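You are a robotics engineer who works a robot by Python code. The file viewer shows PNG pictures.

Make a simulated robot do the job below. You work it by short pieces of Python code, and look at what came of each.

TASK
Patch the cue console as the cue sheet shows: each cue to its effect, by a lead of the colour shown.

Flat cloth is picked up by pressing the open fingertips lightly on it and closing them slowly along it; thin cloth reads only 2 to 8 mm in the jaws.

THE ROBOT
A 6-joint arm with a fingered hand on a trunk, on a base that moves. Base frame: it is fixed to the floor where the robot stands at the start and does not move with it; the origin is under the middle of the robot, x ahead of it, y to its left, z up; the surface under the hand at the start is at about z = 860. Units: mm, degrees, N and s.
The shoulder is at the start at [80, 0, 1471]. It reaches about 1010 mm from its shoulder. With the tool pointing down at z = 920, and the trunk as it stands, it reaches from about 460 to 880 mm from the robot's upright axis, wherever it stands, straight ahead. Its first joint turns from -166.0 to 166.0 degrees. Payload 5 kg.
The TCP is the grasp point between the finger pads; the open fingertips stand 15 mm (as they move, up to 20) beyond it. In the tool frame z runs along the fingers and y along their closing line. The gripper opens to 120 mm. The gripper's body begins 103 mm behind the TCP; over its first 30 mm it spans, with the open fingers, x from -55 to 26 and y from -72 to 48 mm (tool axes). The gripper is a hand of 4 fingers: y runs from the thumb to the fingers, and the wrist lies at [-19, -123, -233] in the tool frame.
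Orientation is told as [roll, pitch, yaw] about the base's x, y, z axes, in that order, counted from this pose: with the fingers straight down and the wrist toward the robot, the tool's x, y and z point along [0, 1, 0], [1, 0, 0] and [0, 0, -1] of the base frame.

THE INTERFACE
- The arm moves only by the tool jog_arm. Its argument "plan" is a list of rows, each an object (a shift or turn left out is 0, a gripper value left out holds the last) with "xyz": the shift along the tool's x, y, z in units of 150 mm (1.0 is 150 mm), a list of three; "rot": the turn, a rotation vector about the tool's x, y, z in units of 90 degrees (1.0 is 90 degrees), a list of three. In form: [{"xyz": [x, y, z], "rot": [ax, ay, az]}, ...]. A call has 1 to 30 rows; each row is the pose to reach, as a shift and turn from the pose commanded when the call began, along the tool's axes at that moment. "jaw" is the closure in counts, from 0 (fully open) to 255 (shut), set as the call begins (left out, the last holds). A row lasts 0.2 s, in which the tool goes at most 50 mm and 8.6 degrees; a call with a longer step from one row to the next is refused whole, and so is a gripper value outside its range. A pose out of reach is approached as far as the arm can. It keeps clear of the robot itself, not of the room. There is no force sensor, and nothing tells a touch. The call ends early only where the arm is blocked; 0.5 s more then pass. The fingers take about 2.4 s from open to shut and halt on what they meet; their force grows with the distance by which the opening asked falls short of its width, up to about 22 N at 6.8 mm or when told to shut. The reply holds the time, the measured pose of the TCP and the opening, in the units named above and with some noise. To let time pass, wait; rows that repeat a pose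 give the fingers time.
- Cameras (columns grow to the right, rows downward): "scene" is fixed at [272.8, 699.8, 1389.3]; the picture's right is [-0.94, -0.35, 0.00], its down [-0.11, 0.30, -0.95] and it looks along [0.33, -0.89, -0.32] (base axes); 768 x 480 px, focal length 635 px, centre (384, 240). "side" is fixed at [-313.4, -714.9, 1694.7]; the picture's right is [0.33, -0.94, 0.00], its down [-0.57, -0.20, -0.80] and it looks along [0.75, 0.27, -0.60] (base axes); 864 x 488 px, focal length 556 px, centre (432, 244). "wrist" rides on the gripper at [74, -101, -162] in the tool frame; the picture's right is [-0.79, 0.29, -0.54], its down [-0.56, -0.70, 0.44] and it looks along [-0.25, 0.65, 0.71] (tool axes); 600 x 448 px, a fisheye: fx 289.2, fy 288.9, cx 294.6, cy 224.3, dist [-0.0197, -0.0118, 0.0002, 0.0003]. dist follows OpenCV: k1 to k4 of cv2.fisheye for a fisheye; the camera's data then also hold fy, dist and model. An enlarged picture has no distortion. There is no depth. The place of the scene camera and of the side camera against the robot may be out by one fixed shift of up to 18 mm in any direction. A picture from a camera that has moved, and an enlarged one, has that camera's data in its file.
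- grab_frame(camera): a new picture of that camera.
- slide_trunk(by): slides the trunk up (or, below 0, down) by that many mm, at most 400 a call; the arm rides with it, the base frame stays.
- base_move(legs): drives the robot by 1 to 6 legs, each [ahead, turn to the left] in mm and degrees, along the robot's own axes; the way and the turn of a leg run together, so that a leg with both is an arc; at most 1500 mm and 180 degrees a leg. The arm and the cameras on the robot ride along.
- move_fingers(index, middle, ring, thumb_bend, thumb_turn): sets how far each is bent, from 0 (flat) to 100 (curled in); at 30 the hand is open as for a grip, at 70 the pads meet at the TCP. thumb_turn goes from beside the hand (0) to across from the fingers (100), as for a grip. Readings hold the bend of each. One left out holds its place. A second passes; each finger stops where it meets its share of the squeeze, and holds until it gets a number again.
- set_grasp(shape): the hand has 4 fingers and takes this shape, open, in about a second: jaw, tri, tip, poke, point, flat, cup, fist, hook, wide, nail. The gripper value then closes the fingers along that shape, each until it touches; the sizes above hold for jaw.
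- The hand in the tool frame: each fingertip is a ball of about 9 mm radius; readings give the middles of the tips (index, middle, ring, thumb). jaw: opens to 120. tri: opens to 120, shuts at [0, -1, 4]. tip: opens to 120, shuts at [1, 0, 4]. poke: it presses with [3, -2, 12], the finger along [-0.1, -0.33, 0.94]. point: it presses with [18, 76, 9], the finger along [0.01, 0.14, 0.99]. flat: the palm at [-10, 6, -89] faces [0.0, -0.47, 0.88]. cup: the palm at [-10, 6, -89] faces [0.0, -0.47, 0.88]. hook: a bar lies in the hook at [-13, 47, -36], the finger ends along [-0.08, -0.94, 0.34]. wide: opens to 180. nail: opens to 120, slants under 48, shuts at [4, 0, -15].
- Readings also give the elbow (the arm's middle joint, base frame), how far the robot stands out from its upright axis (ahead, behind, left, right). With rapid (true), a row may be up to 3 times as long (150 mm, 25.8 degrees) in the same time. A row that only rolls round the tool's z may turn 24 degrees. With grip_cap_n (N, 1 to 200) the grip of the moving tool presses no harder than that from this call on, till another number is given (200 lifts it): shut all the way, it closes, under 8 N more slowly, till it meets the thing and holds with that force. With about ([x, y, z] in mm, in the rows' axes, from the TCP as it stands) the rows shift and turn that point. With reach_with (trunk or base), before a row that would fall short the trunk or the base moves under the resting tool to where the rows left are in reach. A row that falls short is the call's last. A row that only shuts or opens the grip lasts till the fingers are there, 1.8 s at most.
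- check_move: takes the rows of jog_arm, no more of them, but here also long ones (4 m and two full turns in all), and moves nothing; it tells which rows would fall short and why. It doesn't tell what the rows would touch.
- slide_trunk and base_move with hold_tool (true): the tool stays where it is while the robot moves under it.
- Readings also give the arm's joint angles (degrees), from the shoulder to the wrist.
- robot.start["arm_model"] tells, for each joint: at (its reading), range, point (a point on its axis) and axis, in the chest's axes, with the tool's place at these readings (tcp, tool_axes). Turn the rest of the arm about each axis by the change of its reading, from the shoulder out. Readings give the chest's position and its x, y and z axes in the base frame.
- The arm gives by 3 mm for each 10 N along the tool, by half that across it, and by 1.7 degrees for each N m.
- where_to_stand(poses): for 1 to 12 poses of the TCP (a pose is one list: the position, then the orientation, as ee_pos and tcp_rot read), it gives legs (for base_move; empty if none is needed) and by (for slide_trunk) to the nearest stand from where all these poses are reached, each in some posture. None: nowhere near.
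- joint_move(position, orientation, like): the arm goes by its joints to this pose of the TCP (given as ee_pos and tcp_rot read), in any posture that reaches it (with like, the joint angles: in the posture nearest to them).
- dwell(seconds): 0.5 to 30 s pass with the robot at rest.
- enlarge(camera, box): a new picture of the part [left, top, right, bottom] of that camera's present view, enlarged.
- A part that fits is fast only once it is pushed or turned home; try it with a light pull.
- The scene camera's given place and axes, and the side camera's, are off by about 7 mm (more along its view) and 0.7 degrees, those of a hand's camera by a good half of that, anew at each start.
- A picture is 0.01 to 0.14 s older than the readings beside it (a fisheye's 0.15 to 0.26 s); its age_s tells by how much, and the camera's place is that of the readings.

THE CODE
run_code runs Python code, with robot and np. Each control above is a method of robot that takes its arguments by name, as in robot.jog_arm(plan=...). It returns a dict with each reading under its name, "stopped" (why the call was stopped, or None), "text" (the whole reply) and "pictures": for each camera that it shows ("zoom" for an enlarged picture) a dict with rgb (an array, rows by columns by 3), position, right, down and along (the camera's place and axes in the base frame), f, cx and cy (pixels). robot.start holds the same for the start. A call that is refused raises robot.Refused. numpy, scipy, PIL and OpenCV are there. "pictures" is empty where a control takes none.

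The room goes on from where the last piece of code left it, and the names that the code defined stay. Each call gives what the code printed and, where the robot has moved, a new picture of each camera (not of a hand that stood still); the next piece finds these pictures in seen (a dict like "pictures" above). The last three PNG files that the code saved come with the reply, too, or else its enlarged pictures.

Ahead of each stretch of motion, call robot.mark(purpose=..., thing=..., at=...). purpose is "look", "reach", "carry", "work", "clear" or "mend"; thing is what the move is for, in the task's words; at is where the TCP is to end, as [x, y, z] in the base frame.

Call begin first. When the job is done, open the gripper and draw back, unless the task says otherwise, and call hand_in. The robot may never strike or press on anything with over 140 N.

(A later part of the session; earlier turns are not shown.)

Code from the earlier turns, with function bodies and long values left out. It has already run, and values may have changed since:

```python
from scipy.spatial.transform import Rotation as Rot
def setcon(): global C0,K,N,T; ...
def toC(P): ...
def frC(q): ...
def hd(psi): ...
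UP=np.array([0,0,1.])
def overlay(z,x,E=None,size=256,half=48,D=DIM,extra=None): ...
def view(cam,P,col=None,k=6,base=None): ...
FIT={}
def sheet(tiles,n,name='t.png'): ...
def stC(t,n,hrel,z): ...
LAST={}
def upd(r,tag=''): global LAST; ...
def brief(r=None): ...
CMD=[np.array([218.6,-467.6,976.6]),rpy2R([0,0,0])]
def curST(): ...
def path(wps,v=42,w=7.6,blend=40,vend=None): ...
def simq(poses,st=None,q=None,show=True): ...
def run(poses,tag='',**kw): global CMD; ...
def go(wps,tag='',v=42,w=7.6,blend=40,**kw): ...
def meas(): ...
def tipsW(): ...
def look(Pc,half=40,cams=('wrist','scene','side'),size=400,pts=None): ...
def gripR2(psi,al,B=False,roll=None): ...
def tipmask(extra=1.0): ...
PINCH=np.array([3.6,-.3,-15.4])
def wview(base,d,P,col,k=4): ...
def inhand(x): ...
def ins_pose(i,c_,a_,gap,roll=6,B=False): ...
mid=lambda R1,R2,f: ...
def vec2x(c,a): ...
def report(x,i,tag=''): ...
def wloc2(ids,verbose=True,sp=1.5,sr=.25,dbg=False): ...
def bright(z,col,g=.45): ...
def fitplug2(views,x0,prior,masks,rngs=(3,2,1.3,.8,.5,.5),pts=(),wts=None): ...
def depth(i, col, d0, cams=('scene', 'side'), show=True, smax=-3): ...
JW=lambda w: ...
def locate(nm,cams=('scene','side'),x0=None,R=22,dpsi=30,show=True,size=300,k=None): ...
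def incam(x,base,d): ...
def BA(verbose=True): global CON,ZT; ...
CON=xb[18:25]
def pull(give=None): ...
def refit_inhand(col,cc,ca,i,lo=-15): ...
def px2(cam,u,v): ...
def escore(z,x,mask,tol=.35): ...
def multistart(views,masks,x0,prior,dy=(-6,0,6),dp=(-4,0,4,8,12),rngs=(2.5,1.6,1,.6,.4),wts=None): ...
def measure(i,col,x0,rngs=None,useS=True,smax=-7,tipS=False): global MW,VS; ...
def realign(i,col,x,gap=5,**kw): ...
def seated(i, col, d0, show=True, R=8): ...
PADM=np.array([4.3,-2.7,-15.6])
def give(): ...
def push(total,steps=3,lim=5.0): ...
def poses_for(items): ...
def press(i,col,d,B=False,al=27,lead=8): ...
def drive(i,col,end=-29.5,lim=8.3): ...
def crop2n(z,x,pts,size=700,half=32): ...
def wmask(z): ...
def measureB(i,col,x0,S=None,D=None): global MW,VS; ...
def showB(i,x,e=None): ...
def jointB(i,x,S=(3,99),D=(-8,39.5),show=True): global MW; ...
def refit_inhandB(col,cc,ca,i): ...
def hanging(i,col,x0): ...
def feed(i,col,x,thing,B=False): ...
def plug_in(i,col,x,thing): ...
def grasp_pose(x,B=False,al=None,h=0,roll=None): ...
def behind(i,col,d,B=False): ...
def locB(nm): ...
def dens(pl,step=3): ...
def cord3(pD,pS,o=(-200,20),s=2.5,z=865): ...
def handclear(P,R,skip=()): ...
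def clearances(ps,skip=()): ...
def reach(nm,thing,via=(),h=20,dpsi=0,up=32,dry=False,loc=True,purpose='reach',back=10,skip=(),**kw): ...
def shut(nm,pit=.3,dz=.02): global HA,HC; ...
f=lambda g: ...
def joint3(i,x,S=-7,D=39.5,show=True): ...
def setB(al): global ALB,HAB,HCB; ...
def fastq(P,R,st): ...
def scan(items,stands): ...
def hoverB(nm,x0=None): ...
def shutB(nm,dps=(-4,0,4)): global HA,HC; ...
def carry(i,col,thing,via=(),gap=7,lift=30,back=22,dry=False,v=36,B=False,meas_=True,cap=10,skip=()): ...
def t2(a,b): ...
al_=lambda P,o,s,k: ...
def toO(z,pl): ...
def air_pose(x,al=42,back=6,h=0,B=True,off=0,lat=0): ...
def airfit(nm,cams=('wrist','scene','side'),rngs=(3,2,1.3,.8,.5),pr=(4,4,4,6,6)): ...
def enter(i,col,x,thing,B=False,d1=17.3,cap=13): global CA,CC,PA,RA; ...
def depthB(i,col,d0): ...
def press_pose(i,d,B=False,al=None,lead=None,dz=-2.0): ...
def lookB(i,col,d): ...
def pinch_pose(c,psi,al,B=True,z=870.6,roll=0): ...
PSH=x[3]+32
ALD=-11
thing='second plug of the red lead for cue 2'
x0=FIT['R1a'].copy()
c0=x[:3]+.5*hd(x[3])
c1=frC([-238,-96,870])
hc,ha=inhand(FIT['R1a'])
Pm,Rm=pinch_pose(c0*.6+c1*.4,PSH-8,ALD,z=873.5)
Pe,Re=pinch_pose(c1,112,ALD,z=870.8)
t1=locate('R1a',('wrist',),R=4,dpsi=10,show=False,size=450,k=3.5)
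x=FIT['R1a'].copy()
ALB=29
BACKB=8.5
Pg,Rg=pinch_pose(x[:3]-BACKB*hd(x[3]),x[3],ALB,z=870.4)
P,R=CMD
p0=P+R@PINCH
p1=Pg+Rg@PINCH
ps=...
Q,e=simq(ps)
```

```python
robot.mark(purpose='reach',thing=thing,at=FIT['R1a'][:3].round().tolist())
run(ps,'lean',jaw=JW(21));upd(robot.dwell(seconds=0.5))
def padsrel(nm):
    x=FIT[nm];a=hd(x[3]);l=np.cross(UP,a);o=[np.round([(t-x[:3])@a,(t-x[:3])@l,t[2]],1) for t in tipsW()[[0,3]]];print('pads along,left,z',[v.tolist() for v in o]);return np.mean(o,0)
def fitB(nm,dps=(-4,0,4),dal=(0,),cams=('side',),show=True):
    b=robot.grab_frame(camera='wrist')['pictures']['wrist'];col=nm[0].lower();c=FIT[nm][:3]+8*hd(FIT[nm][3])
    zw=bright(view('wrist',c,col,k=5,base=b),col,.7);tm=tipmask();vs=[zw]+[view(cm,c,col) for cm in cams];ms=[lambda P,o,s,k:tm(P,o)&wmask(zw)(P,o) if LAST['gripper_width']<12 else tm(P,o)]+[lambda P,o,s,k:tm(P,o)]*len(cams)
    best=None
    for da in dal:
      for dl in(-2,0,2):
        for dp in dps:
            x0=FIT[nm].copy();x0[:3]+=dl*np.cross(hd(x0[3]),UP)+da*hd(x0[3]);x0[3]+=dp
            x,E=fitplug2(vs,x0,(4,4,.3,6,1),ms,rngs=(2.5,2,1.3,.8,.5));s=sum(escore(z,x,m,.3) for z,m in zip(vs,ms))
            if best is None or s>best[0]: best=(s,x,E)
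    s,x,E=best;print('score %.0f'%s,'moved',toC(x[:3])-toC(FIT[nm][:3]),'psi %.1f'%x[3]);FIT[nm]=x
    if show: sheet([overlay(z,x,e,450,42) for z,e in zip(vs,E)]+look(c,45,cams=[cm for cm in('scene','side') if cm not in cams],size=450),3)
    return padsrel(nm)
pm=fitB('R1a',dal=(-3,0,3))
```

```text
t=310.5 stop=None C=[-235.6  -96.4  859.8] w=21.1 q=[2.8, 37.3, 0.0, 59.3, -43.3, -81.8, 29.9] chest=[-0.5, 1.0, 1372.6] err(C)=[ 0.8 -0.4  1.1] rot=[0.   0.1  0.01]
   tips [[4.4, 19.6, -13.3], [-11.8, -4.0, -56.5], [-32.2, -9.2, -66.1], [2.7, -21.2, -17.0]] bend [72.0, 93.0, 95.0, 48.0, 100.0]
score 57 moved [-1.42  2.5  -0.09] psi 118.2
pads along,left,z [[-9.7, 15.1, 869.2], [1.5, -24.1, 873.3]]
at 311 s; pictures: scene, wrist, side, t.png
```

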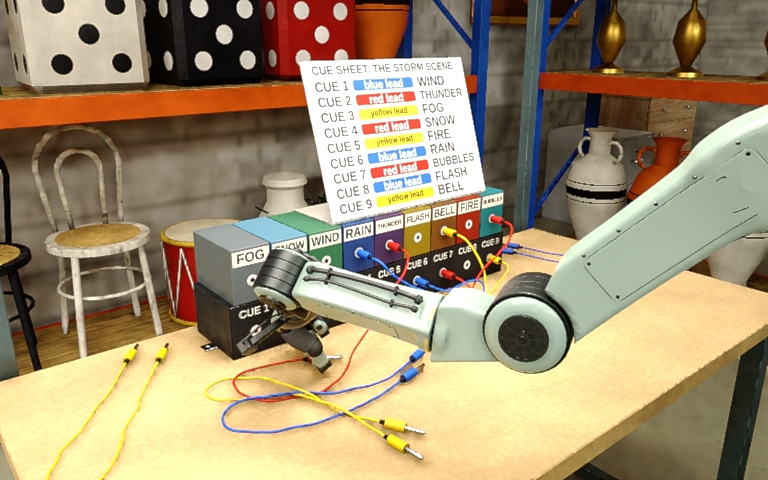

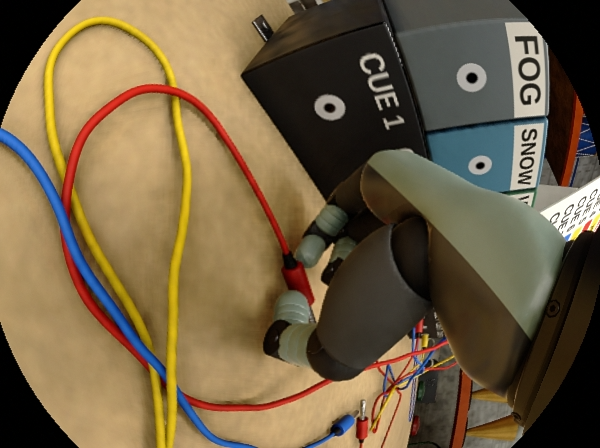

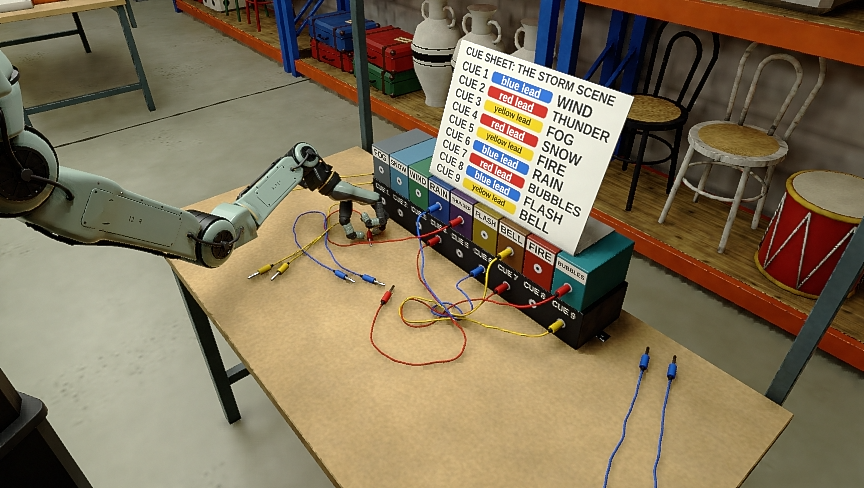

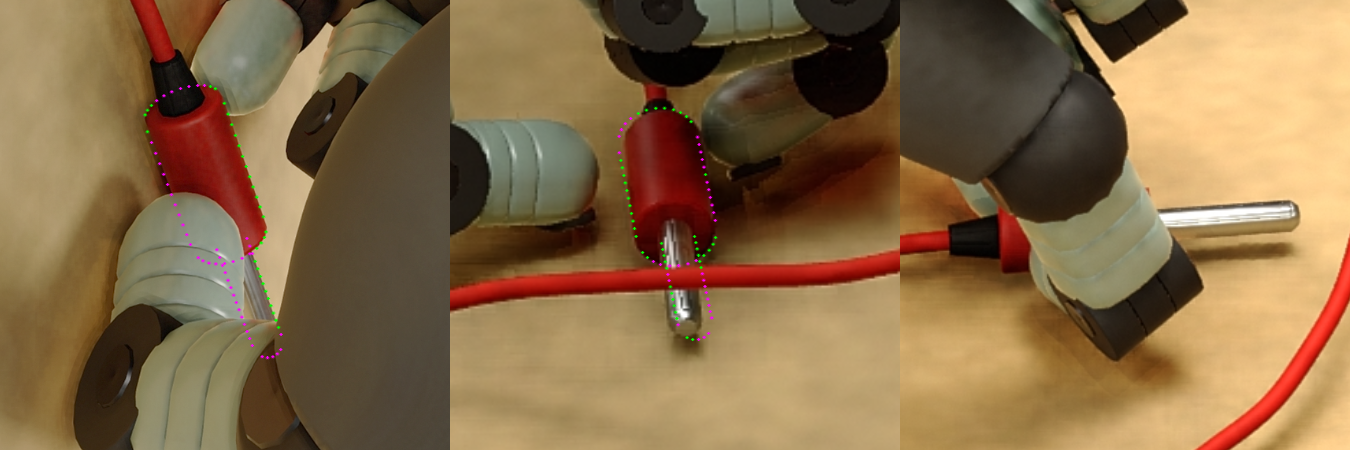

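```python
x=FIT['R1a'];P,R=CMD;p0=P+R@PINCH;p1=p0-4*hd(x[3])+2*np.cross(UP,hd(x[3]));Rg=gripR2(113.5,ALB,True);p1[2]=870.0
run([(p0+(p1-p0)*f-mid(R,Rg,f)@PINCH,mid(R,Rg,f)) for f in(.3,.75,1)],'square')
upd(robot.dwell(seconds=0.5));pm=fitB('R1a',dal=(-3,0,3),dps=(-3,2,7))
if -11<pm[0]<-5.5:
    run([tuple(CMD)],'close',jaw=255,grip_cap_n=6);upd(robot.dwell(seconds=0.5));pm=fitB('R1a',dps=(-12,-6,0));HC,HA=inhand(FIT['R1a']);print(HC,HA);brief()
```

```text
t=312.1 stop=None C=[-239.6  -93.1  860.2] w=21.1 q=[2.2, 45.1, 0.0, 44.6, -45.6, -85.6, 43.7] chest=[-0.6, 1.0, 1372.6] err(C)=[-0.   1.4  1.9] rot=[-0.03  0.1   0.15]
   tips [[4.7, 21.1, -14.8], [-11.8, -4.0, -56.5], [-32.2, -9.2, -66.1], [2.7, -21.2, -17.0]] bend [72.0, 93.0, 95.0, 48.0, 100.0]
score 79 moved [ 0.98 -0.36  0.3 ] psi 121.0
pads along,left,z [[-14.6, 19.8, 870.8], [-8.5, -22.0, 873.6]]
at 313 s; pictures: scene, wrist, side, t.png
```

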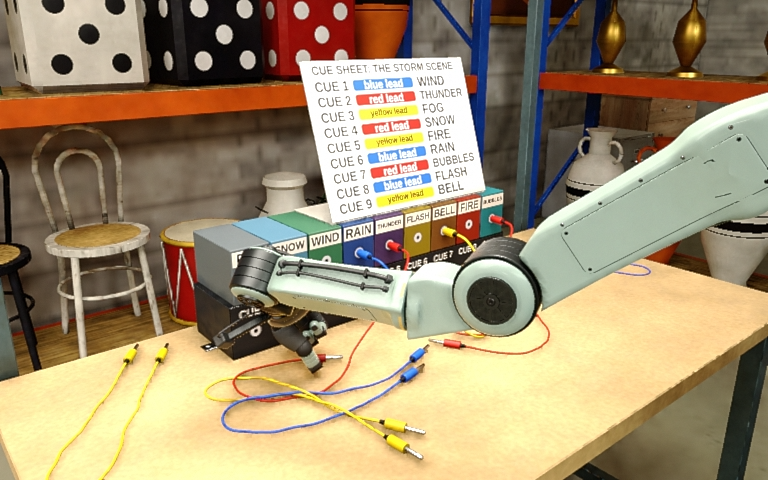

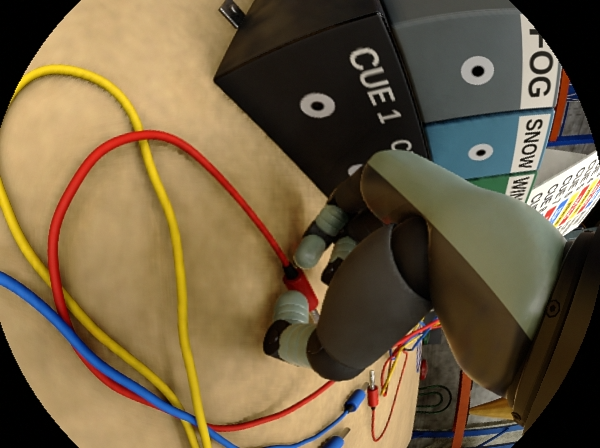

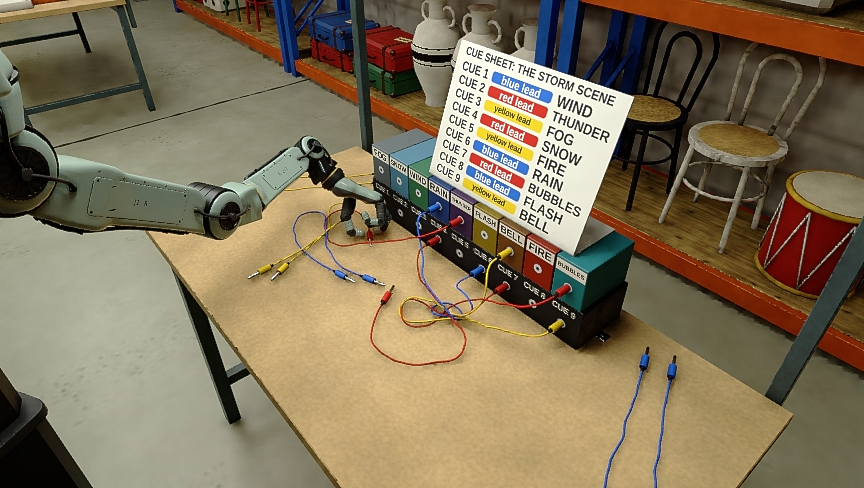

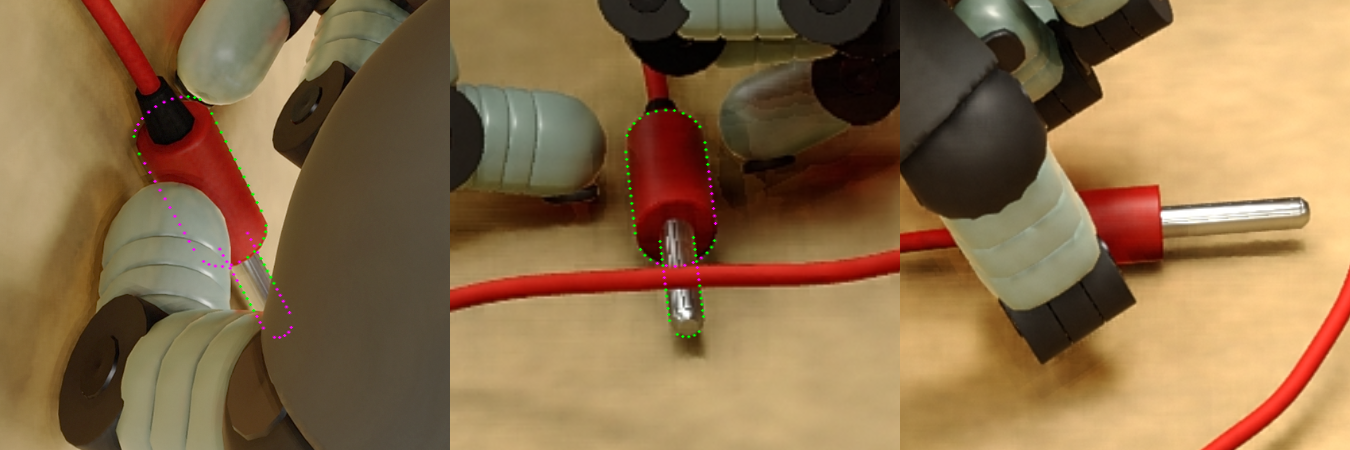

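```python
x=FIT['R1a'];P,R=CMD;p0=P+R@PINCH;p1=p0+3.3*hd(x[3]);Rg=gripR2(115,ALB-1,True,1);p1[2]=869.8
run([(p0+(p1-p0)*f-mid(R,Rg,f)@PINCH,mid(R,Rg,f)) for f in(.6,1)],'square');padsrel('R1a')
run([tuple(CMD)],'close',jaw=255,grip_cap_n=6);upd(robot.dwell(seconds=0.5));pm=fitB('R1a',dps=(-12,-6,0));HC,HA=inhand(FIT['R1a']);print(HC,HA);brief()
```

```text
t=313.3 stop=None C=[-238.   -96.6  859. ] w=22.2 q=[2.7, 45.0, 0.0, 45.4, -44.2, -86.6, 43.7] chest=[-0.6, 0.8, 1372.6] err(C)=[-0.9 -0.1  1.1] rot=[-0.04 -0.1  -0.08]
   tips [[4.7, 21.1, -14.8], [-11.8, -4.0, -56.5], [-32.2, -9.2, -66.1], [2.7, -21.2, -17.0]] bend [72.0, 93.0, 95.0, 48.0, 100.0]
pads along,left,z [[-11.0, 18.0, 869.5], [-5.8, -23.9, 873.1]]
t=314.4 stop=None C=[-237.9  -96.6  858.5] w=12.3 q=[2.7, 45.0, 0.0, 45.3, -44.2, -86.6, 43.7] chest=[-0.4, 0.9, 1372.5] err(C)=[-0.8 -0.1  0.6] rot=[ 0.05 -0.2  -0.12]
   tips [[6.1, 13.6, -15.0], [-12.2, -4.4, -57.6], [-32.8, -7.8, -67.6], [2.9, -17.6, -18.0]] bend [74.0, 94.0, 96.0, 48.0, 100.0]
score 53 moved [-1.49 -1.64  0.13] psi 116.9
pads along,left,z [[-8.9, 11.5, 869.7], [-7.8, -17.2, 873.2]]
[-1.85 -0.3  -8.68] [-0.88 -0.03  0.47]
t=314.9 stop=None C=[-238.2  -96.3  859.3] w=8.5 q=[2.7, 45.1, 0.0, 45.3, -44.2, -86.6, 43.7] chest=[-0.6, 1.0, 1372.6] err(C)=[-1.1  0.2  1.4] rot=[ 0.05 -0.   -0.12]
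   tips [[4.7, 11.5, -14.5], [-11.2, -3.7, -63.6], [-33.1, -7.9, -73.2], [3.2, -17.3, -17.1]] bend [74.0, 98.0, 99.0, 48.0, 100.0]
at 315 s; pictures: scene, wrist, side, t.png
```

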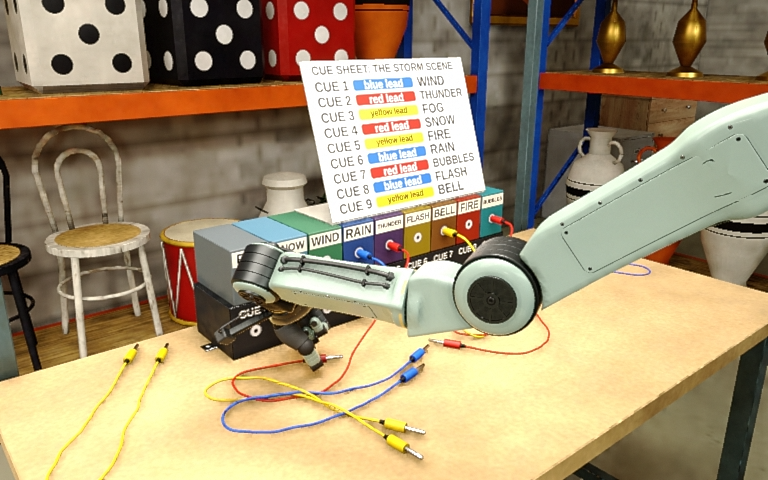

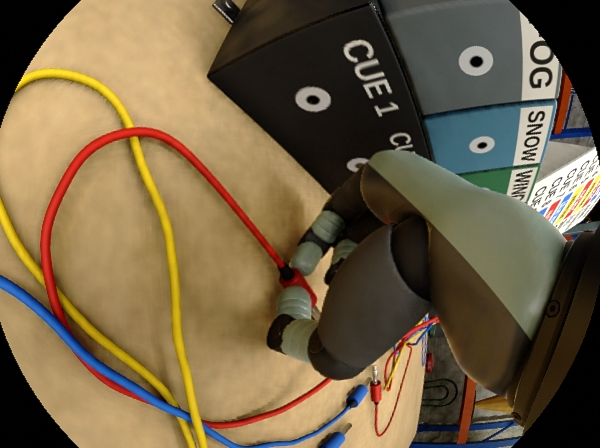

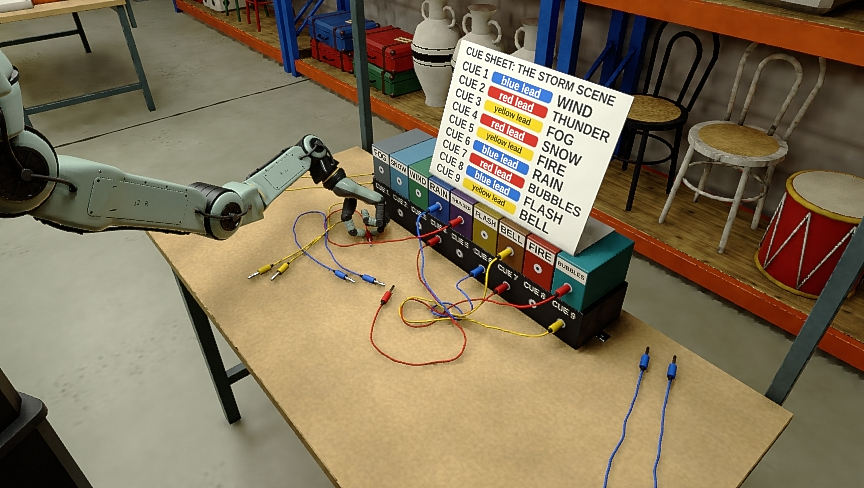

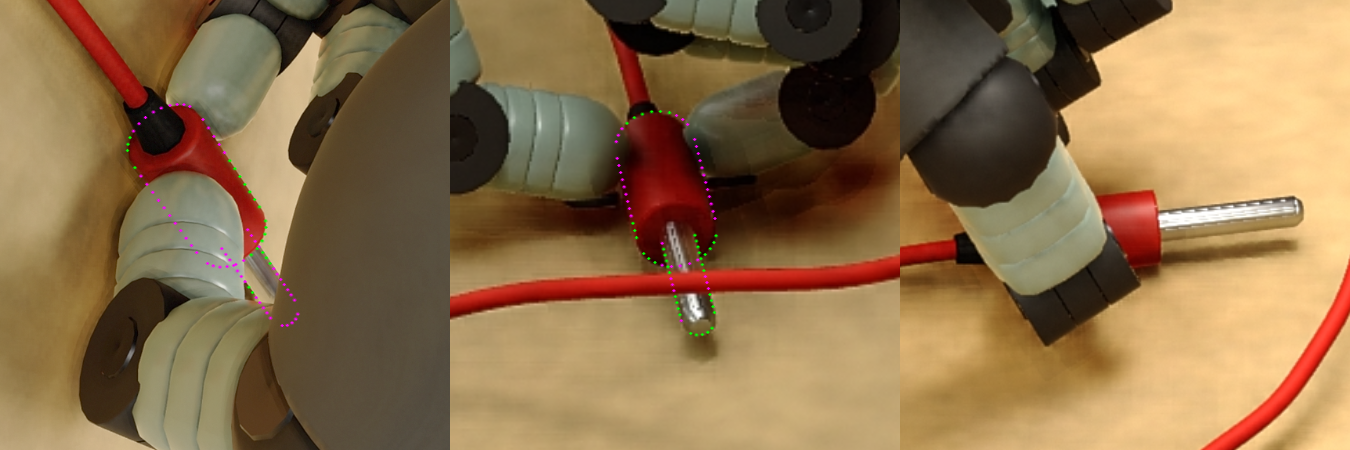

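```python
Pi,Ri=ins_pose(1,HC,HA,7,B=True);R=CMD[1]
via=[(frC([-234,-88,897]),mid(R,Ri,.55))]
def drive(i,col,end=None,lim=8.3,B=False):
    end=end or(-33 if B else -29.5)
    P,R=CMD;n0=(P+R@PADM-K[i])@N;total=end-n0;steps=max(1,int(np.ceil(total/9.5)));lat=np.zeros(3);done=0
    for k in range(steps):
        L=total/steps;e=meas()[0]-CMD[0];e-=N*(e@N);new=np.clip(-.6*e,-1.6,1.6)
        run([(P+N*(done+L*f)+lat+(new-lat)*f,R) for f in(.35,.75,1)],'push');lat=new;done+=L
        if k<steps-1 and give()>lim: print('RESISTS: give %.1f'%give());break
    upd(robot.dwell(seconds=0.5))
    return float(np.clip((meas()[0]+R@PADM-K[i])@N+(69.5 if B else 67),5,29.5))
def measureB(i,col,x0,S=None,D=None):
    global MW,VS
    c=i%9;base,dW,obs=wloc2([j for j in range(18) if -3<=j%9-c<=2])
    zw=wview(base,dW,x0[:3]+10*N,col,5);zw=bright(zw,col,.7);mW=wmask(zw)
    zs=bright(view('scene',x0[:3]+15*N,col),col,.6);zd=bright(view('side',x0[:3]+25*N,col),col,.6)
    out=multistart([zw],[mW],x0,(2,2,2,8,8),dy=(-4,0,4),dp=(-3,0,3,7),rngs=(2,1.4,1,.6,.4));x,E=out[0][1:]
    for o in out[:3]: report(o[1],i,'w %.0f'%o[0])
    MW=(base,dW,obs,zw,E);VS=(zw,zs,zd);showB(i,x,E[0]);return x
x=carry(1,'r',thing,via=via,B=True,lift=22,back=14,cap=7)
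```

```text
rows 23 maxerr 0.0 qmin [   3.   26.   46.  -44.  -89. -101.] qmax [ 25.  45.  86.  33. -62.  43.] maxstep 18 elbow [-135. -545. 1024.]
hand-console 1 (row 20) hand-plugs 87 (row 20) cam 131 / 99
t=319.4 stop=None C=[-226.9  -49.8  897. ] w=7.9 q=[25.0, 36.9, 0.0, 68.7, 30.7, -79.8, -95.9] chest=[-0.5, 0.7, 1372.6] err(C)=[ 1.3 -0.2  0.3] rot=[ 0.15 -0.05  0.07]
   tips [[4.7, 11.5, -14.5], [-10.8, -3.1, -67.5], [-32.8, -6.4, -77.6], [2.9, -17.4, -16.2]] bend [74.0, 100.0, 100.0, 48.0, 100.0]
wloc [2] [ 0.49  0.11 -0.08 -0.01  0.04 -0.03] rms 0.02
w 32 tip-socket t,n,z [ 2.93 -4.58 -1.42] yaw 0.8 pitch -1.3
w 32 tip-socket t,n,z [ 2.94 -4.48 -1.41] yaw 0.8 pitch -1.1
w 32 tip-socket t,n,z [ 2.91 -4.5  -1.44] yaw 0.8 pitch -1.2
at 320 s; pictures: scene, wrist, side, t.png
```

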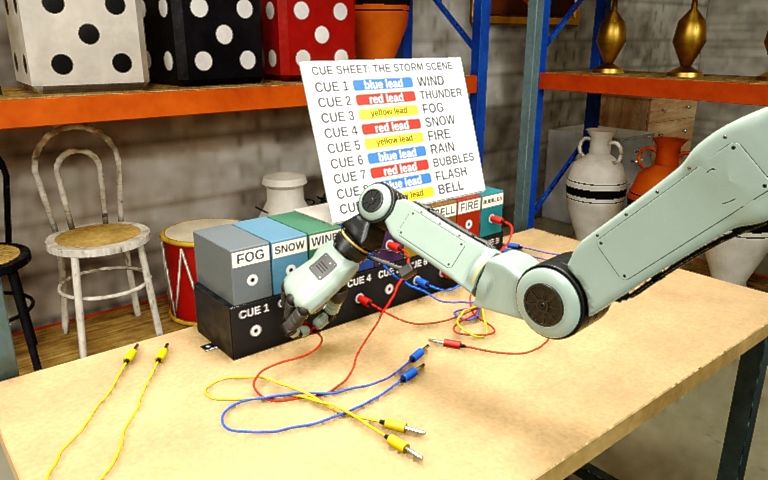

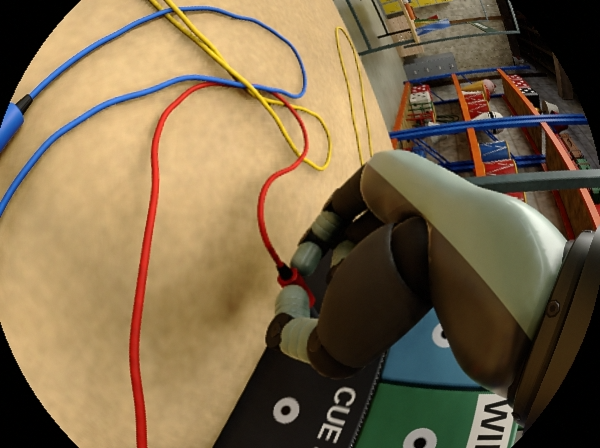

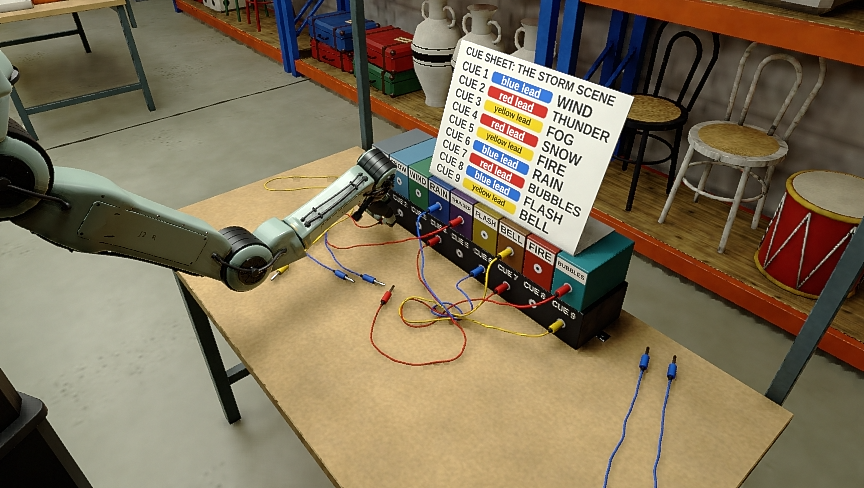

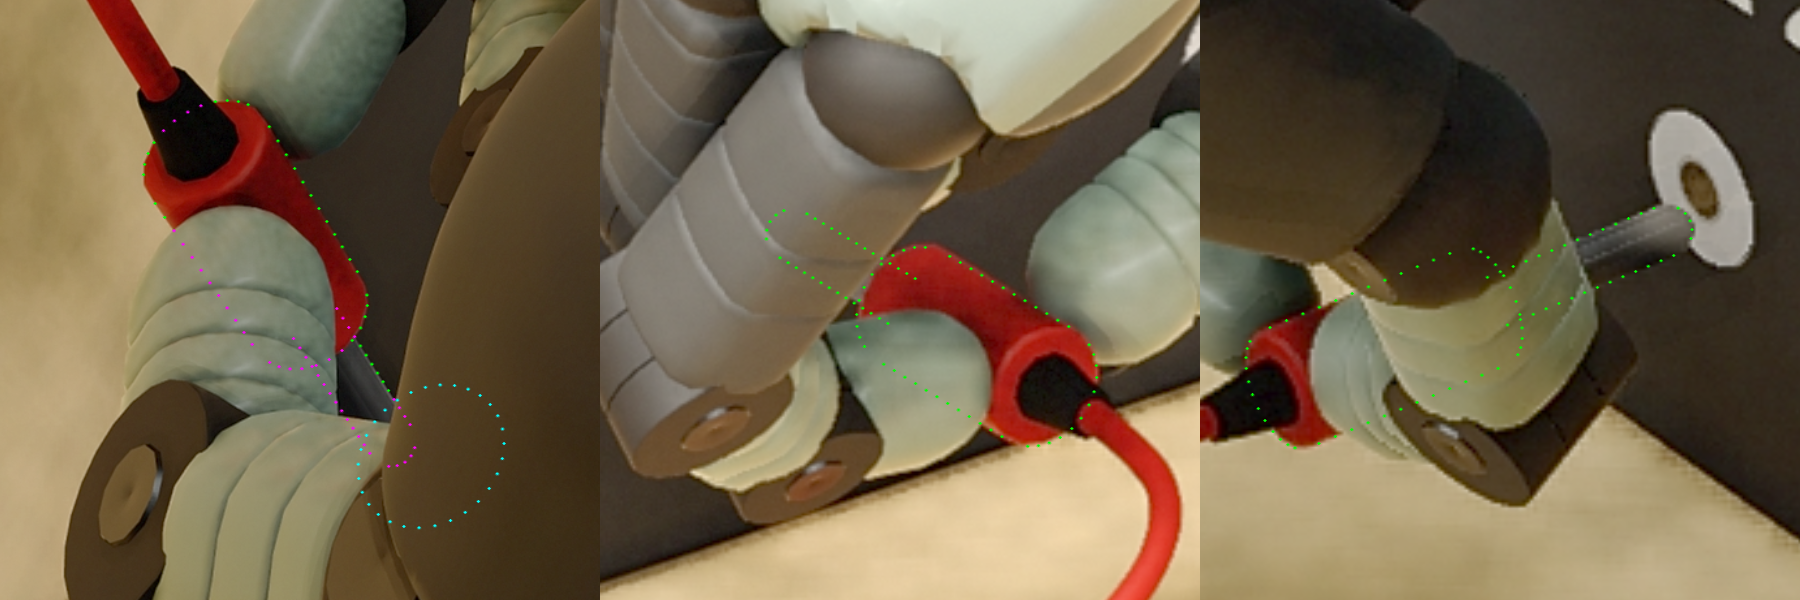

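```python
x=jointB(1,x,S=(16,99),D=(-10,33),show=False)
d,ang,t=feed(1,'r',x,thing,B=True)
d2,tl=depthB(1,'r',d);sheet([t]+tl,3)
```

```text
joint 77 tip-socket t,n,z [ 3.75 -4.68 -0.63] yaw 1.5 pitch -0.6
joint 77 tip-socket t,n,z [ 3.74 -4.67 -0.64] yaw 1.5 pitch -0.6
joint 77 tip-socket t,n,z [ 3.72 -4.69 -0.65] yaw 1.5 pitch -0.6
[31, 27, 19]
t=322.1 stop=None C=[-230.2  -33.9  897.4] w=7.9 q=[25.0, 39.6, 0.0, 63.6, 31.6, -78.0, -98.9] chest=[-0.8, 0.9, 1372.6] err(C)=[0.5 0.5 0.6] rot=[ 0.07 -0.09 -0.04]
   tips [[4.7, 11.5, -14.5], [-11.5, -3.9, -63.9], [-32.9, -6.3, -72.9], [4.3, -17.5, -15.5]] bend [74.0, 98.0, 99.0, 48.0, 100.0]
slip 0.0 ang 1.4 score 26
t=323.3 stop=None C=[-229.7  -30.5  897.4] w=6.7 q=[25.1, 40.5, 0.0, 61.9, 31.7, -77.4, -99.5] chest=[-1.0, 1.1, 1372.6] err(C)=[ 1.  -2.9  0.6] rot=[ 0.07 -0.09 -0.04]
   tips [[4.7, 11.5, -14.5], [-11.2, -3.0, -69.5], [-32.6, -5.7, -78.2], [4.3, -17.5, -15.5]] bend [74.0, 100.0, 100.0, 48.0, 100.0]
slip -1.0 ang 0.7 score 25
depth about 13.4 give 2.9 ang 0.7
depth candidates [(np.float64(7.4), np.float64(13.9)), (np.float64(7.2), np.float64(14.4)), (np.float64(6.8), np.float64(14.9))]
at 323 s; pictures: scene, wrist, side, t.png
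```

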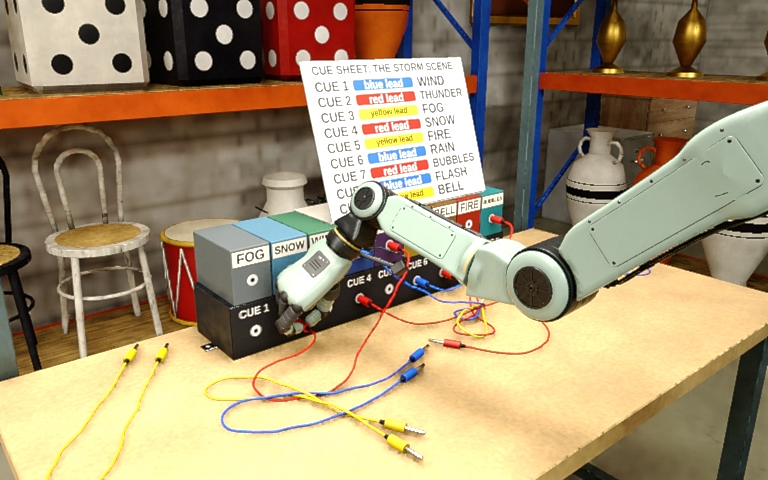

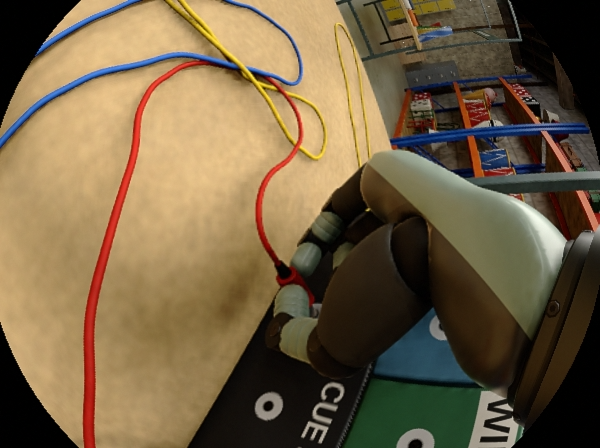

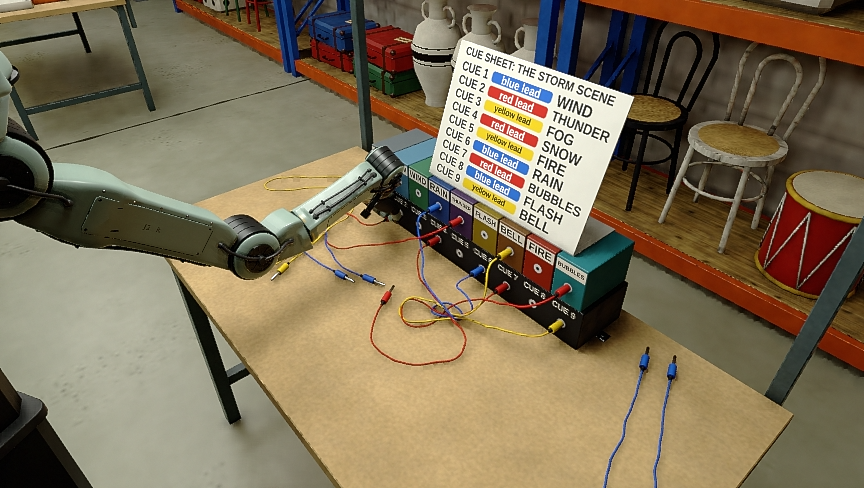

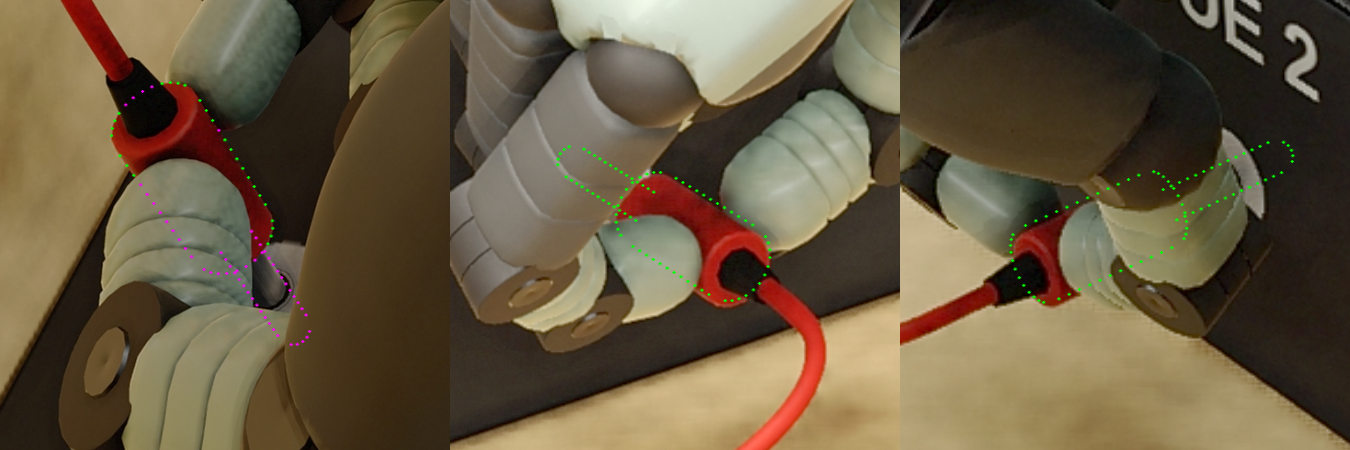

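```python
def pressB(i,col,d):
    behind(i,col,d,B=True);d2=lookB(i,col,d)
    if abs(d2-d)<2.6 and d2>11.5 and .4<LAST['gripper_width']<6:
        d=drive(i,col,B=True);print(d,give());return lookB(i,col,min(d,27))
    print('CHECK');return d2
d=pressB(1,'r',14)
```

```text
t=325.6 stop=None C=[-230.   -42.7  896.3] w=17.5 q=[24.5, 26.8, 0.0, 79.3, 32.6, -63.7, -99.3] chest=[-0.4, 0.8, 1372.6] err(C)=[0.1 0.4 1.7] rot=[-0.06  0.    0.08]
   tips [[4.3, 17.8, -14.1], [-10.8, -3.5, -55.6], [-33.4, -9.4, -67.2], [3.5, -19.1, -15.5]] bend [72.0, 93.0, 95.0, 48.0, 100.0]
t=326.9 stop=None C=[-229.7  -43.   895.3] w=4.7 q=[24.6, 26.7, 0.0, 79.3, 32.8, -63.7, -99.4] chest=[-0.7, 0.8, 1372.6] err(C)=[0.4 0.1 0.7] rot=[-0.14  0.    0.15]
   tips [[5.4, 8.9, -14.7], [-11.2, -3.8, -60.6], [-33.1, -8.1, -70.2], [2.6, -14.3, -16.0]] bend [75.0, 96.0, 98.0, 48.0, 100.0]
depth candidates [(np.float64(10.4), np.float64(14.5)), (np.float64(8.7), np.float64(15.0)), (np.float64(8.5), np.float64(14.0))]
pads rel socket [[-11.1, -56.3, -3.1], [12.0, -56.8, 0.5]]
t=328.0 stop=None C=[-230.3  -38.6  894.7] w=3.9 q=[24.7, 27.6, 0.0, 77.6, 33.0, -63.3, -99.8] chest=[0.0, 0.7, 1373.3] err(C)=[-0.  -3.5  0.5] rot=[-0.21  0.2   0.07]
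   tips [[6.0, 7.9, -16.1], [-11.4, -3.8, -64.0], [-32.4, -6.9, -72.3], [3.5, -14.2, -17.7]] bend [75.0, 97.0, 99.0, 48.0, 100.0]
t=329.0 stop=None C=[-232.   -30.1  895. ] w=4.4 q=[24.7, 28.7, 0.0, 75.7, 33.3, -62.6, -100.3] chest=[-0.1, 0.6, 1373.3] err(C)=[-1.9 -3.   0.6] rot=[-0.21  0.3   0.21]
   tips [[6.0, 7.9, -16.1], [-10.9, -3.6, -65.3], [-33.6, -6.1, -72.9], [5.0, -14.2, -16.6]] bend [76.0, 98.0, 100.0, 48.0, 100.0]
t=329.8 stop=None C=[-231.4  -25.   894.4] w=4.9 q=[24.8, 29.8, 0.0, 73.7, 33.7, -62.1, -101.0] chest=[-0.9, 0.9, 1373.1] err(C)=[-2.4 -5.9  0.1] rot=[-0.27  0.29 -0.  ]
   tips [[5.3, 6.4, -16.8], [-10.9, -3.6, -65.3], [-33.6, -6.1, -72.9], [4.6, -15.4, -17.2]] bend [76.0, 98.0, 100.0, 48.0, 100.0]
29.5 5.920459408241112
depth candidates [(np.float64(11.6), np.float64(30.0)), (np.float64(9.5), np.float64(29.5)), (np.float64(8.5), np.float64(30.5))]
pads rel socket [[-10.4, -39.8, -2.3], [11.3, -41.0, -0.8]]
at 330 s; pictures: scene, wrist, side, t.png
```

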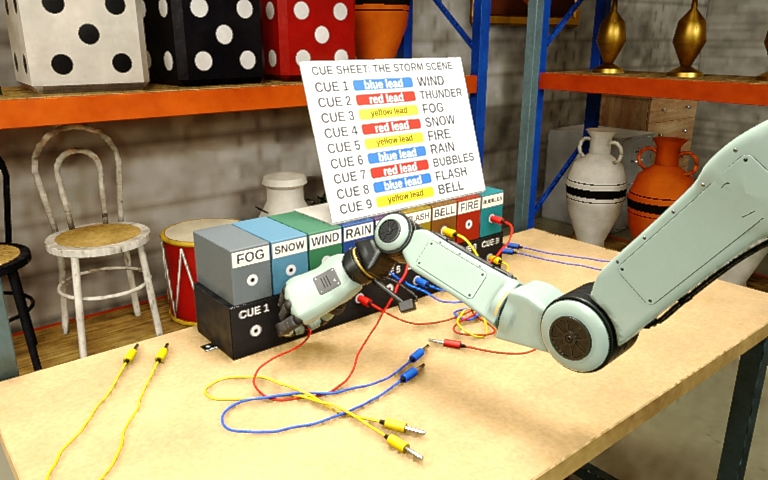

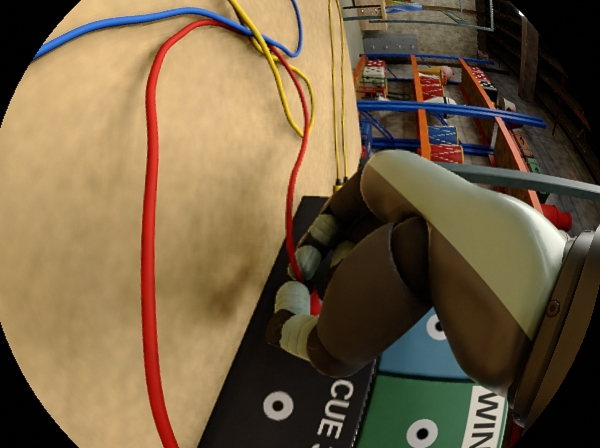

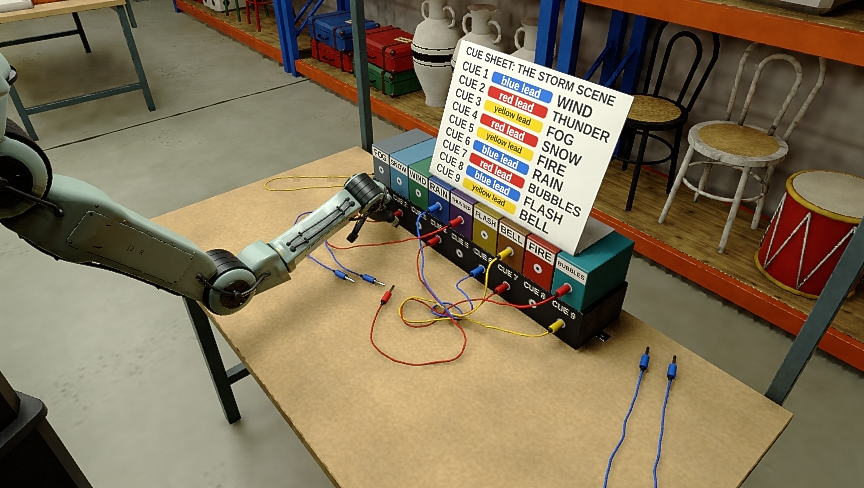

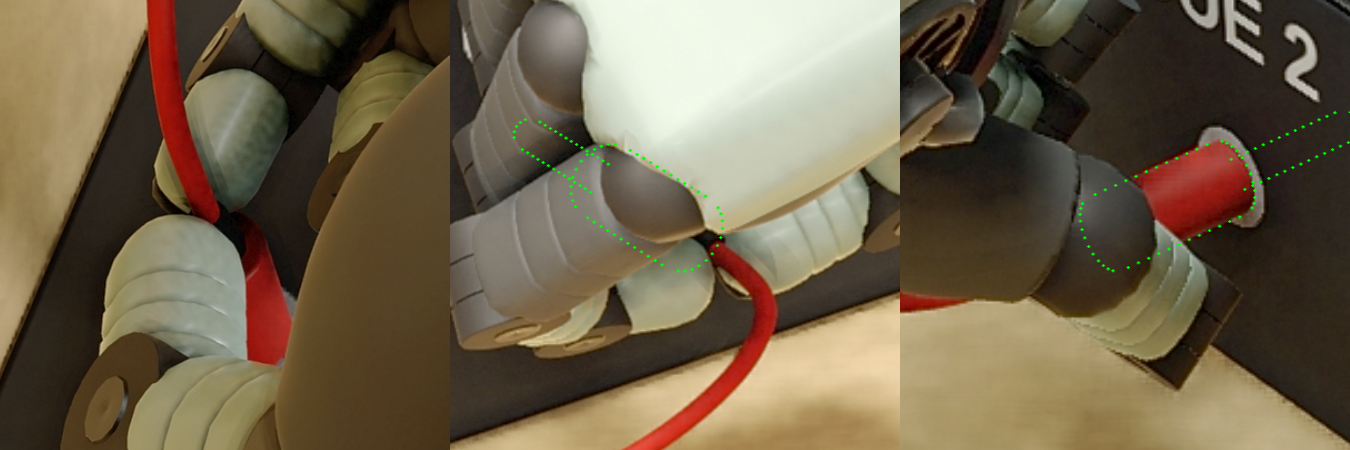

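```python
PLUGGED=[6,17,8,15,3,5,12,13,1]
tl=[]
for nm,cams in(('B1a',('scene','side')),('B1b',('scene',)),('Y2a',('scene',)),('Y2b',('scene',)),('Y1a',('scene',)),('Y1b',('scene',))):
    tl+=locate(nm,cams,R=14,dpsi=14,show=False)[:1]
sheet(tl,6)
it2=['Y1bB','Y1aB','#2','#9','Y2a','Y2b','Y2aB','Y2bB',4,'B1aB','B1bB','#0','#11','R2b',10]
scan(it2,[(t,n,h,z) for (t,n,h) in((-250,-740,-30),(-350,-740,-30),(-350,-740,0),(-450,-740,-30),(-350,-820,-30),(-150,-740,-30)) for z in(1373,1470,1560)])
```

```text
B1a ('scene', 'side') [ -99.18 -193.54  867.73] psi 70.4 score 1.34 n [69, 74] moved 5.5
B1b ('scene',) [-154.28 -235.12  867.5 ] psi 77.2 score 1.44 n [64] moved 2.1
Y2a ('scene',) [-263.16 -329.76  867.5 ] psi 153.4 score 1.44 n [67] moved 0.5
Y2b ('scene',) [-288.42 -364.5   867.5 ] psi 174.7 score 1.44 n [70] moved 0.6
Y1a ('scene',) [-486.85  118.3   867.5 ] psi 35.5 score 1.43 n [61] moved 0.6
Y1b ('scene',) [-443.7    87.36  867.5 ] psi 35.6 score 1.42 n [63] moved 0.6
                               Y1bB      Y1aB        #2        #9       Y2a       Y2b      Y2aB      Y2bB         4      B1aB      B1bB        #0       #11       R2b        10
(-250, -740, -30, 1373)      52/-47    26/-35    79/-92    92/-97        --        --        --        --    85/-83   118/-69   124/-71    84/-86   87/-102   116/-67   93/-106
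(-250, -740, -30, 1470)          --        --    65/-80    84/-85        --        --        --        --    72/-70   104/-52   109/-55    71/-73    79/-92   102/-50    84/-95
(-250, -740, -30, 1560)          --        --    44/-66    72/-74   47/-109   65/-106   73/-107        --    52/-56    88/-37    93/-41    53/-59    66/-81    84/-35    72/-84
(-350, -740, -30, 1373)      60/-52    45/-45    69/-94   90/-101        --        --        --        --    79/-77   113/-69   122/-69    82/-90   78/-104   108/-67   96/-102
(-350, -740, -30, 1470)      36/-33        --    54/-82    82/-90        --        --   97/-111        --    64/-63   100/-53   108/-52    69/-78    69/-94    94/-51    87/-91
(-350, -740, -30, 1560)          --        --    20/-64    70/-79   43/-111   61/-111   80/-100   77/-112    41/-46    83/-39    91/-37    49/-65    55/-83    76/-35    75/-79
(-350, -740, 0, 1373)        65/-55    52/-49    67/-96   91/-103        --        --        --        --    77/-75   112/-70   121/-69    82/-93   76/-106   105/-67   99/-101
(-350, -740, 0, 1470)        44/-38    13/-22    51/-83    82/-92        --        --  100/-107        --    62/-60    98/-55   107/-52    69/-81    67/-96    91/-51    90/-89
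(-350, -740, 0, 1560)            --        --        --    70/-81   44/-112   60/-113    83/-96   80/-110    38/-43    81/-40    91/-37    50/-68    52/-84    72/-36    78/-77
(-450, -740, -30, 1373)      62/-56    50/-49    53/-94   84/-104        --        --  113/-111        --    67/-69   105/-71   116/-70    75/-93   64/-104    96/-66    95/-97
(-450, -740, -30, 1470)      40/-38        --    29/-78    75/-93        --        --   99/-100        --    50/-53    91/-56   102/-54    61/-81    53/-93    81/-51    86/-85
(-450, -740, -30, 1560)          --        --        --    62/-82   28/-106   50/-112    83/-90   80/-104        --    73/-42    85/-39    37/-67    31/-79    62/-35    74/-73
(-350, -820, -30, 1373)          --        --    41/-82    69/-92        --        --        --        --    56/-69   101/-67   111/-68    59/-81    55/-94    97/-64    77/-95
(-350, -820, -30, 1470)          --        --        --    59/-81        --        --   83/-107        --    33/-52    87/-51    97/-52    40/-67    41/-82    82/-48    67/-83
(-350, -820, -30, 1560)          --        --        --    42/-68        --   33/-101    65/-95   60/-107        --    69/-35    80/-37        --        --    63/-31    51/-71
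(-150, -740, -30, 1373)      32/-38        --    84/-88    90/-92        --        --        --        --    88/-89   119/-71   121/-78    82/-80    92/-99   120/-69   86/-109
(-150, -740, -30, 1470)          --        --    71/-76    82/-80        --   83/-111        --        --    74/-76   105/-55   107/-63    69/-67    83/-88   105/-53    77/-99
(-150, -740, -30, 1560)          --        --    52/-62    70/-68   44/-103    64/-98   61/-110        --    56/-63    88/-41    91/-51    50/-52    71/-76    88/-39    63/-87
at 330 s; pictures: t.png
```

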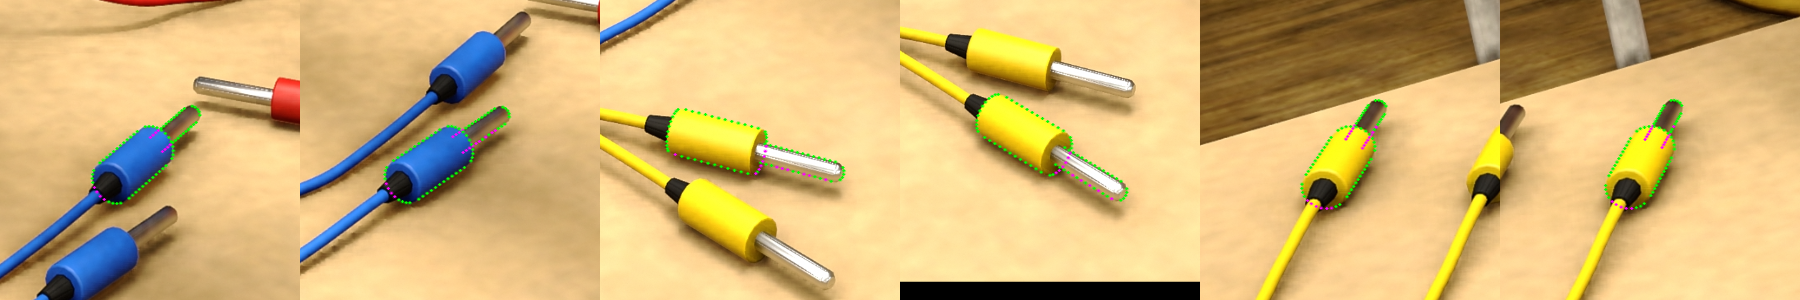

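```python
H0=10.3
thing='first plug of the yellow lead for cue 3'
Rg=grasp_pose(FIT['Y1b'],B=True,roll=1)[1];P,R=CMD;P=P-N*(give()+4.5)
PH=frC([-405,-85,975]);save=CMD[0];CMD[0]=P
ps=[(P,R)]+path([(P+UP*25-N*30,R),(frC([-300,-110,965]),mid(R,Rg,.5)),(PH,Rg)],v=42,blend=25);CMD[0]=save
Q,e=simq(ps);clearances(ps[2:],skip=(1,))
q=Q[-1];st=curST();print(st,toC([st[0],st[1],0]),CON[3])
for s in((-31,-815,-50),(-31,-815,-74),(-165,-778,-74),(-300,-740,-74),(-300,-740,-50),(-300,-740,-20)):
    Q,e=simq([(PH,Rg)],st=stC(*s,1373),q=q);q=Q[-1]
scan(['Y1bB','Y1aB','#2','#9','B1aB','B1bB','#0','#11','R2b',10],[(-300,-740,-20,1373),(-300,-740,-30,1373)])
scan(['Y2a','Y2b',4,16,'B3a','B3b',7,14],[(t,n,h,z) for (t,n,h) in((-31,-815,-30),(0,-740,0),(0,-740,-30),(100,-740,0),(200,-740,0),(200,-740,30),(100,-740,60)) for z in(1373,1560)])
```

```text
rows 9 maxerr 0.0 qmin [   0.   24.   75.   -6.  -74. -101.] qmax [ 25.  37.  97.  33. -62. -35.] maxstep 13 elbow [-110. -554. 1016.]
hand-console 45 (row 0) hand-plugs 99 (row 0) cam 228 / 99
[-0.9, 0.9, -0.0, 1373.1] [ -30.1  -818.04    0.  ] -30.087451692949017
rows 1 maxerr 0.0 qmin [-87.  47.  60. -12. -64. -27.] qmax [-87.  47.  60. -12. -64. -27.] maxstep 0 elbow [-164. -502. 1125.]
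rows 1 maxerr 0.0 qmin [-110.   54.   46.  -13.  -57.  -26.] qmax [-110.   54.   46.  -13.  -57.  -26.] maxstep 0 elbow [-162. -508. 1167.]
rows 1 maxerr 0.0 qmin [-102.   36.   81.   -5.  -73.  -37.] qmax [-102.   36.   81.   -5.  -73.  -37.] maxstep 0 elbow [-215. -515. 1068.]
rows 1 maxerr 0.0 qmin [-90.  25. 101.   3. -81. -47.] qmax [-90.  25. 101.   3. -81. -47.] maxstep 0 elbow [-281. -518. 1021.]
rows 1 maxerr 0.0 qmin [-65.  21. 108.   4. -84. -48.] qmax [-65.  21. 108.   4. -84. -48.] maxstep 0 elbow [-287. -511. 1008.]
rows 1 maxerr 0.0 qmin [-32.  18. 113.   6. -87. -50.] qmax [-32.  18. 113.   6. -87. -50.] maxstep 0 elbow [-306. -508.  997.]
                               Y1bB      Y1aB        #2        #9      B1aB      B1bB        #0       #11       R2b        10
(-300, -740, -20, 1373)      59/-51    43/-43    75/-94   93/-100   116/-69   124/-69    85/-89   84/-104   112/-67   97/-104
(-300, -740, -30, 1373)      56/-50    38/-41    75/-93    92/-99   116/-69   123/-69    84/-88   83/-104   113/-66   95/-104
                                Y2a       Y2b         4        16       B3a       B3b         7        14
(-31, -815, -30, 1373)           --   76/-110    65/-88    75/-88        --        --    65/-76    78/-96
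(-31, -815, -30, 1560)           --    25/-80        --    49/-63        --        --        --    53/-72
(0, -740, 0, 1373)               --   94/-112    88/-96    96/-95        --        --    87/-83   98/-103
(0, -740, 0, 1560)           33/-93    59/-88    56/-70    74/-70        --        --    54/-55    78/-80
(0, -740, -30, 1373)             --   89/-108    83/-96    95/-97        --        --    86/-85   95/-104
(0, -740, -30, 1560)             --    52/-84    49/-71    74/-72        --        --    54/-57    74/-81
(100, -740, 0, 1373)        67/-113   85/-103    81/-99   99/-101    45/-44        --    90/-89   95/-107
(100, -740, 0, 1560)             --    45/-78    45/-73    78/-77        --        --    59/-63    74/-85
(200, -740, 0, 1373)        46/-101    70/-93   69/-101   97/-105    60/-53    47/-46    89/-94   88/-110
(200, -740, 0, 1560)             --        --        --    76/-82        --        --    57/-69    65/-89
(200, -740, 30, 1373)       53/-106    75/-97    72/-99   96/-103    52/-48    32/-38    87/-91   89/-108
(200, -740, 30, 1560)            --    11/-64    25/-69    75/-79        --        --    55/-65    67/-86
(100, -740, 60, 1373)            --   84/-109    77/-93    88/-94        --        --    79/-82   89/-101
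(100, -740, 60, 1560)            --    44/-83    37/-66    66/-69        --        --    42/-53    67/-78
at 330 s; pictures: none, as the robot has not moved
```

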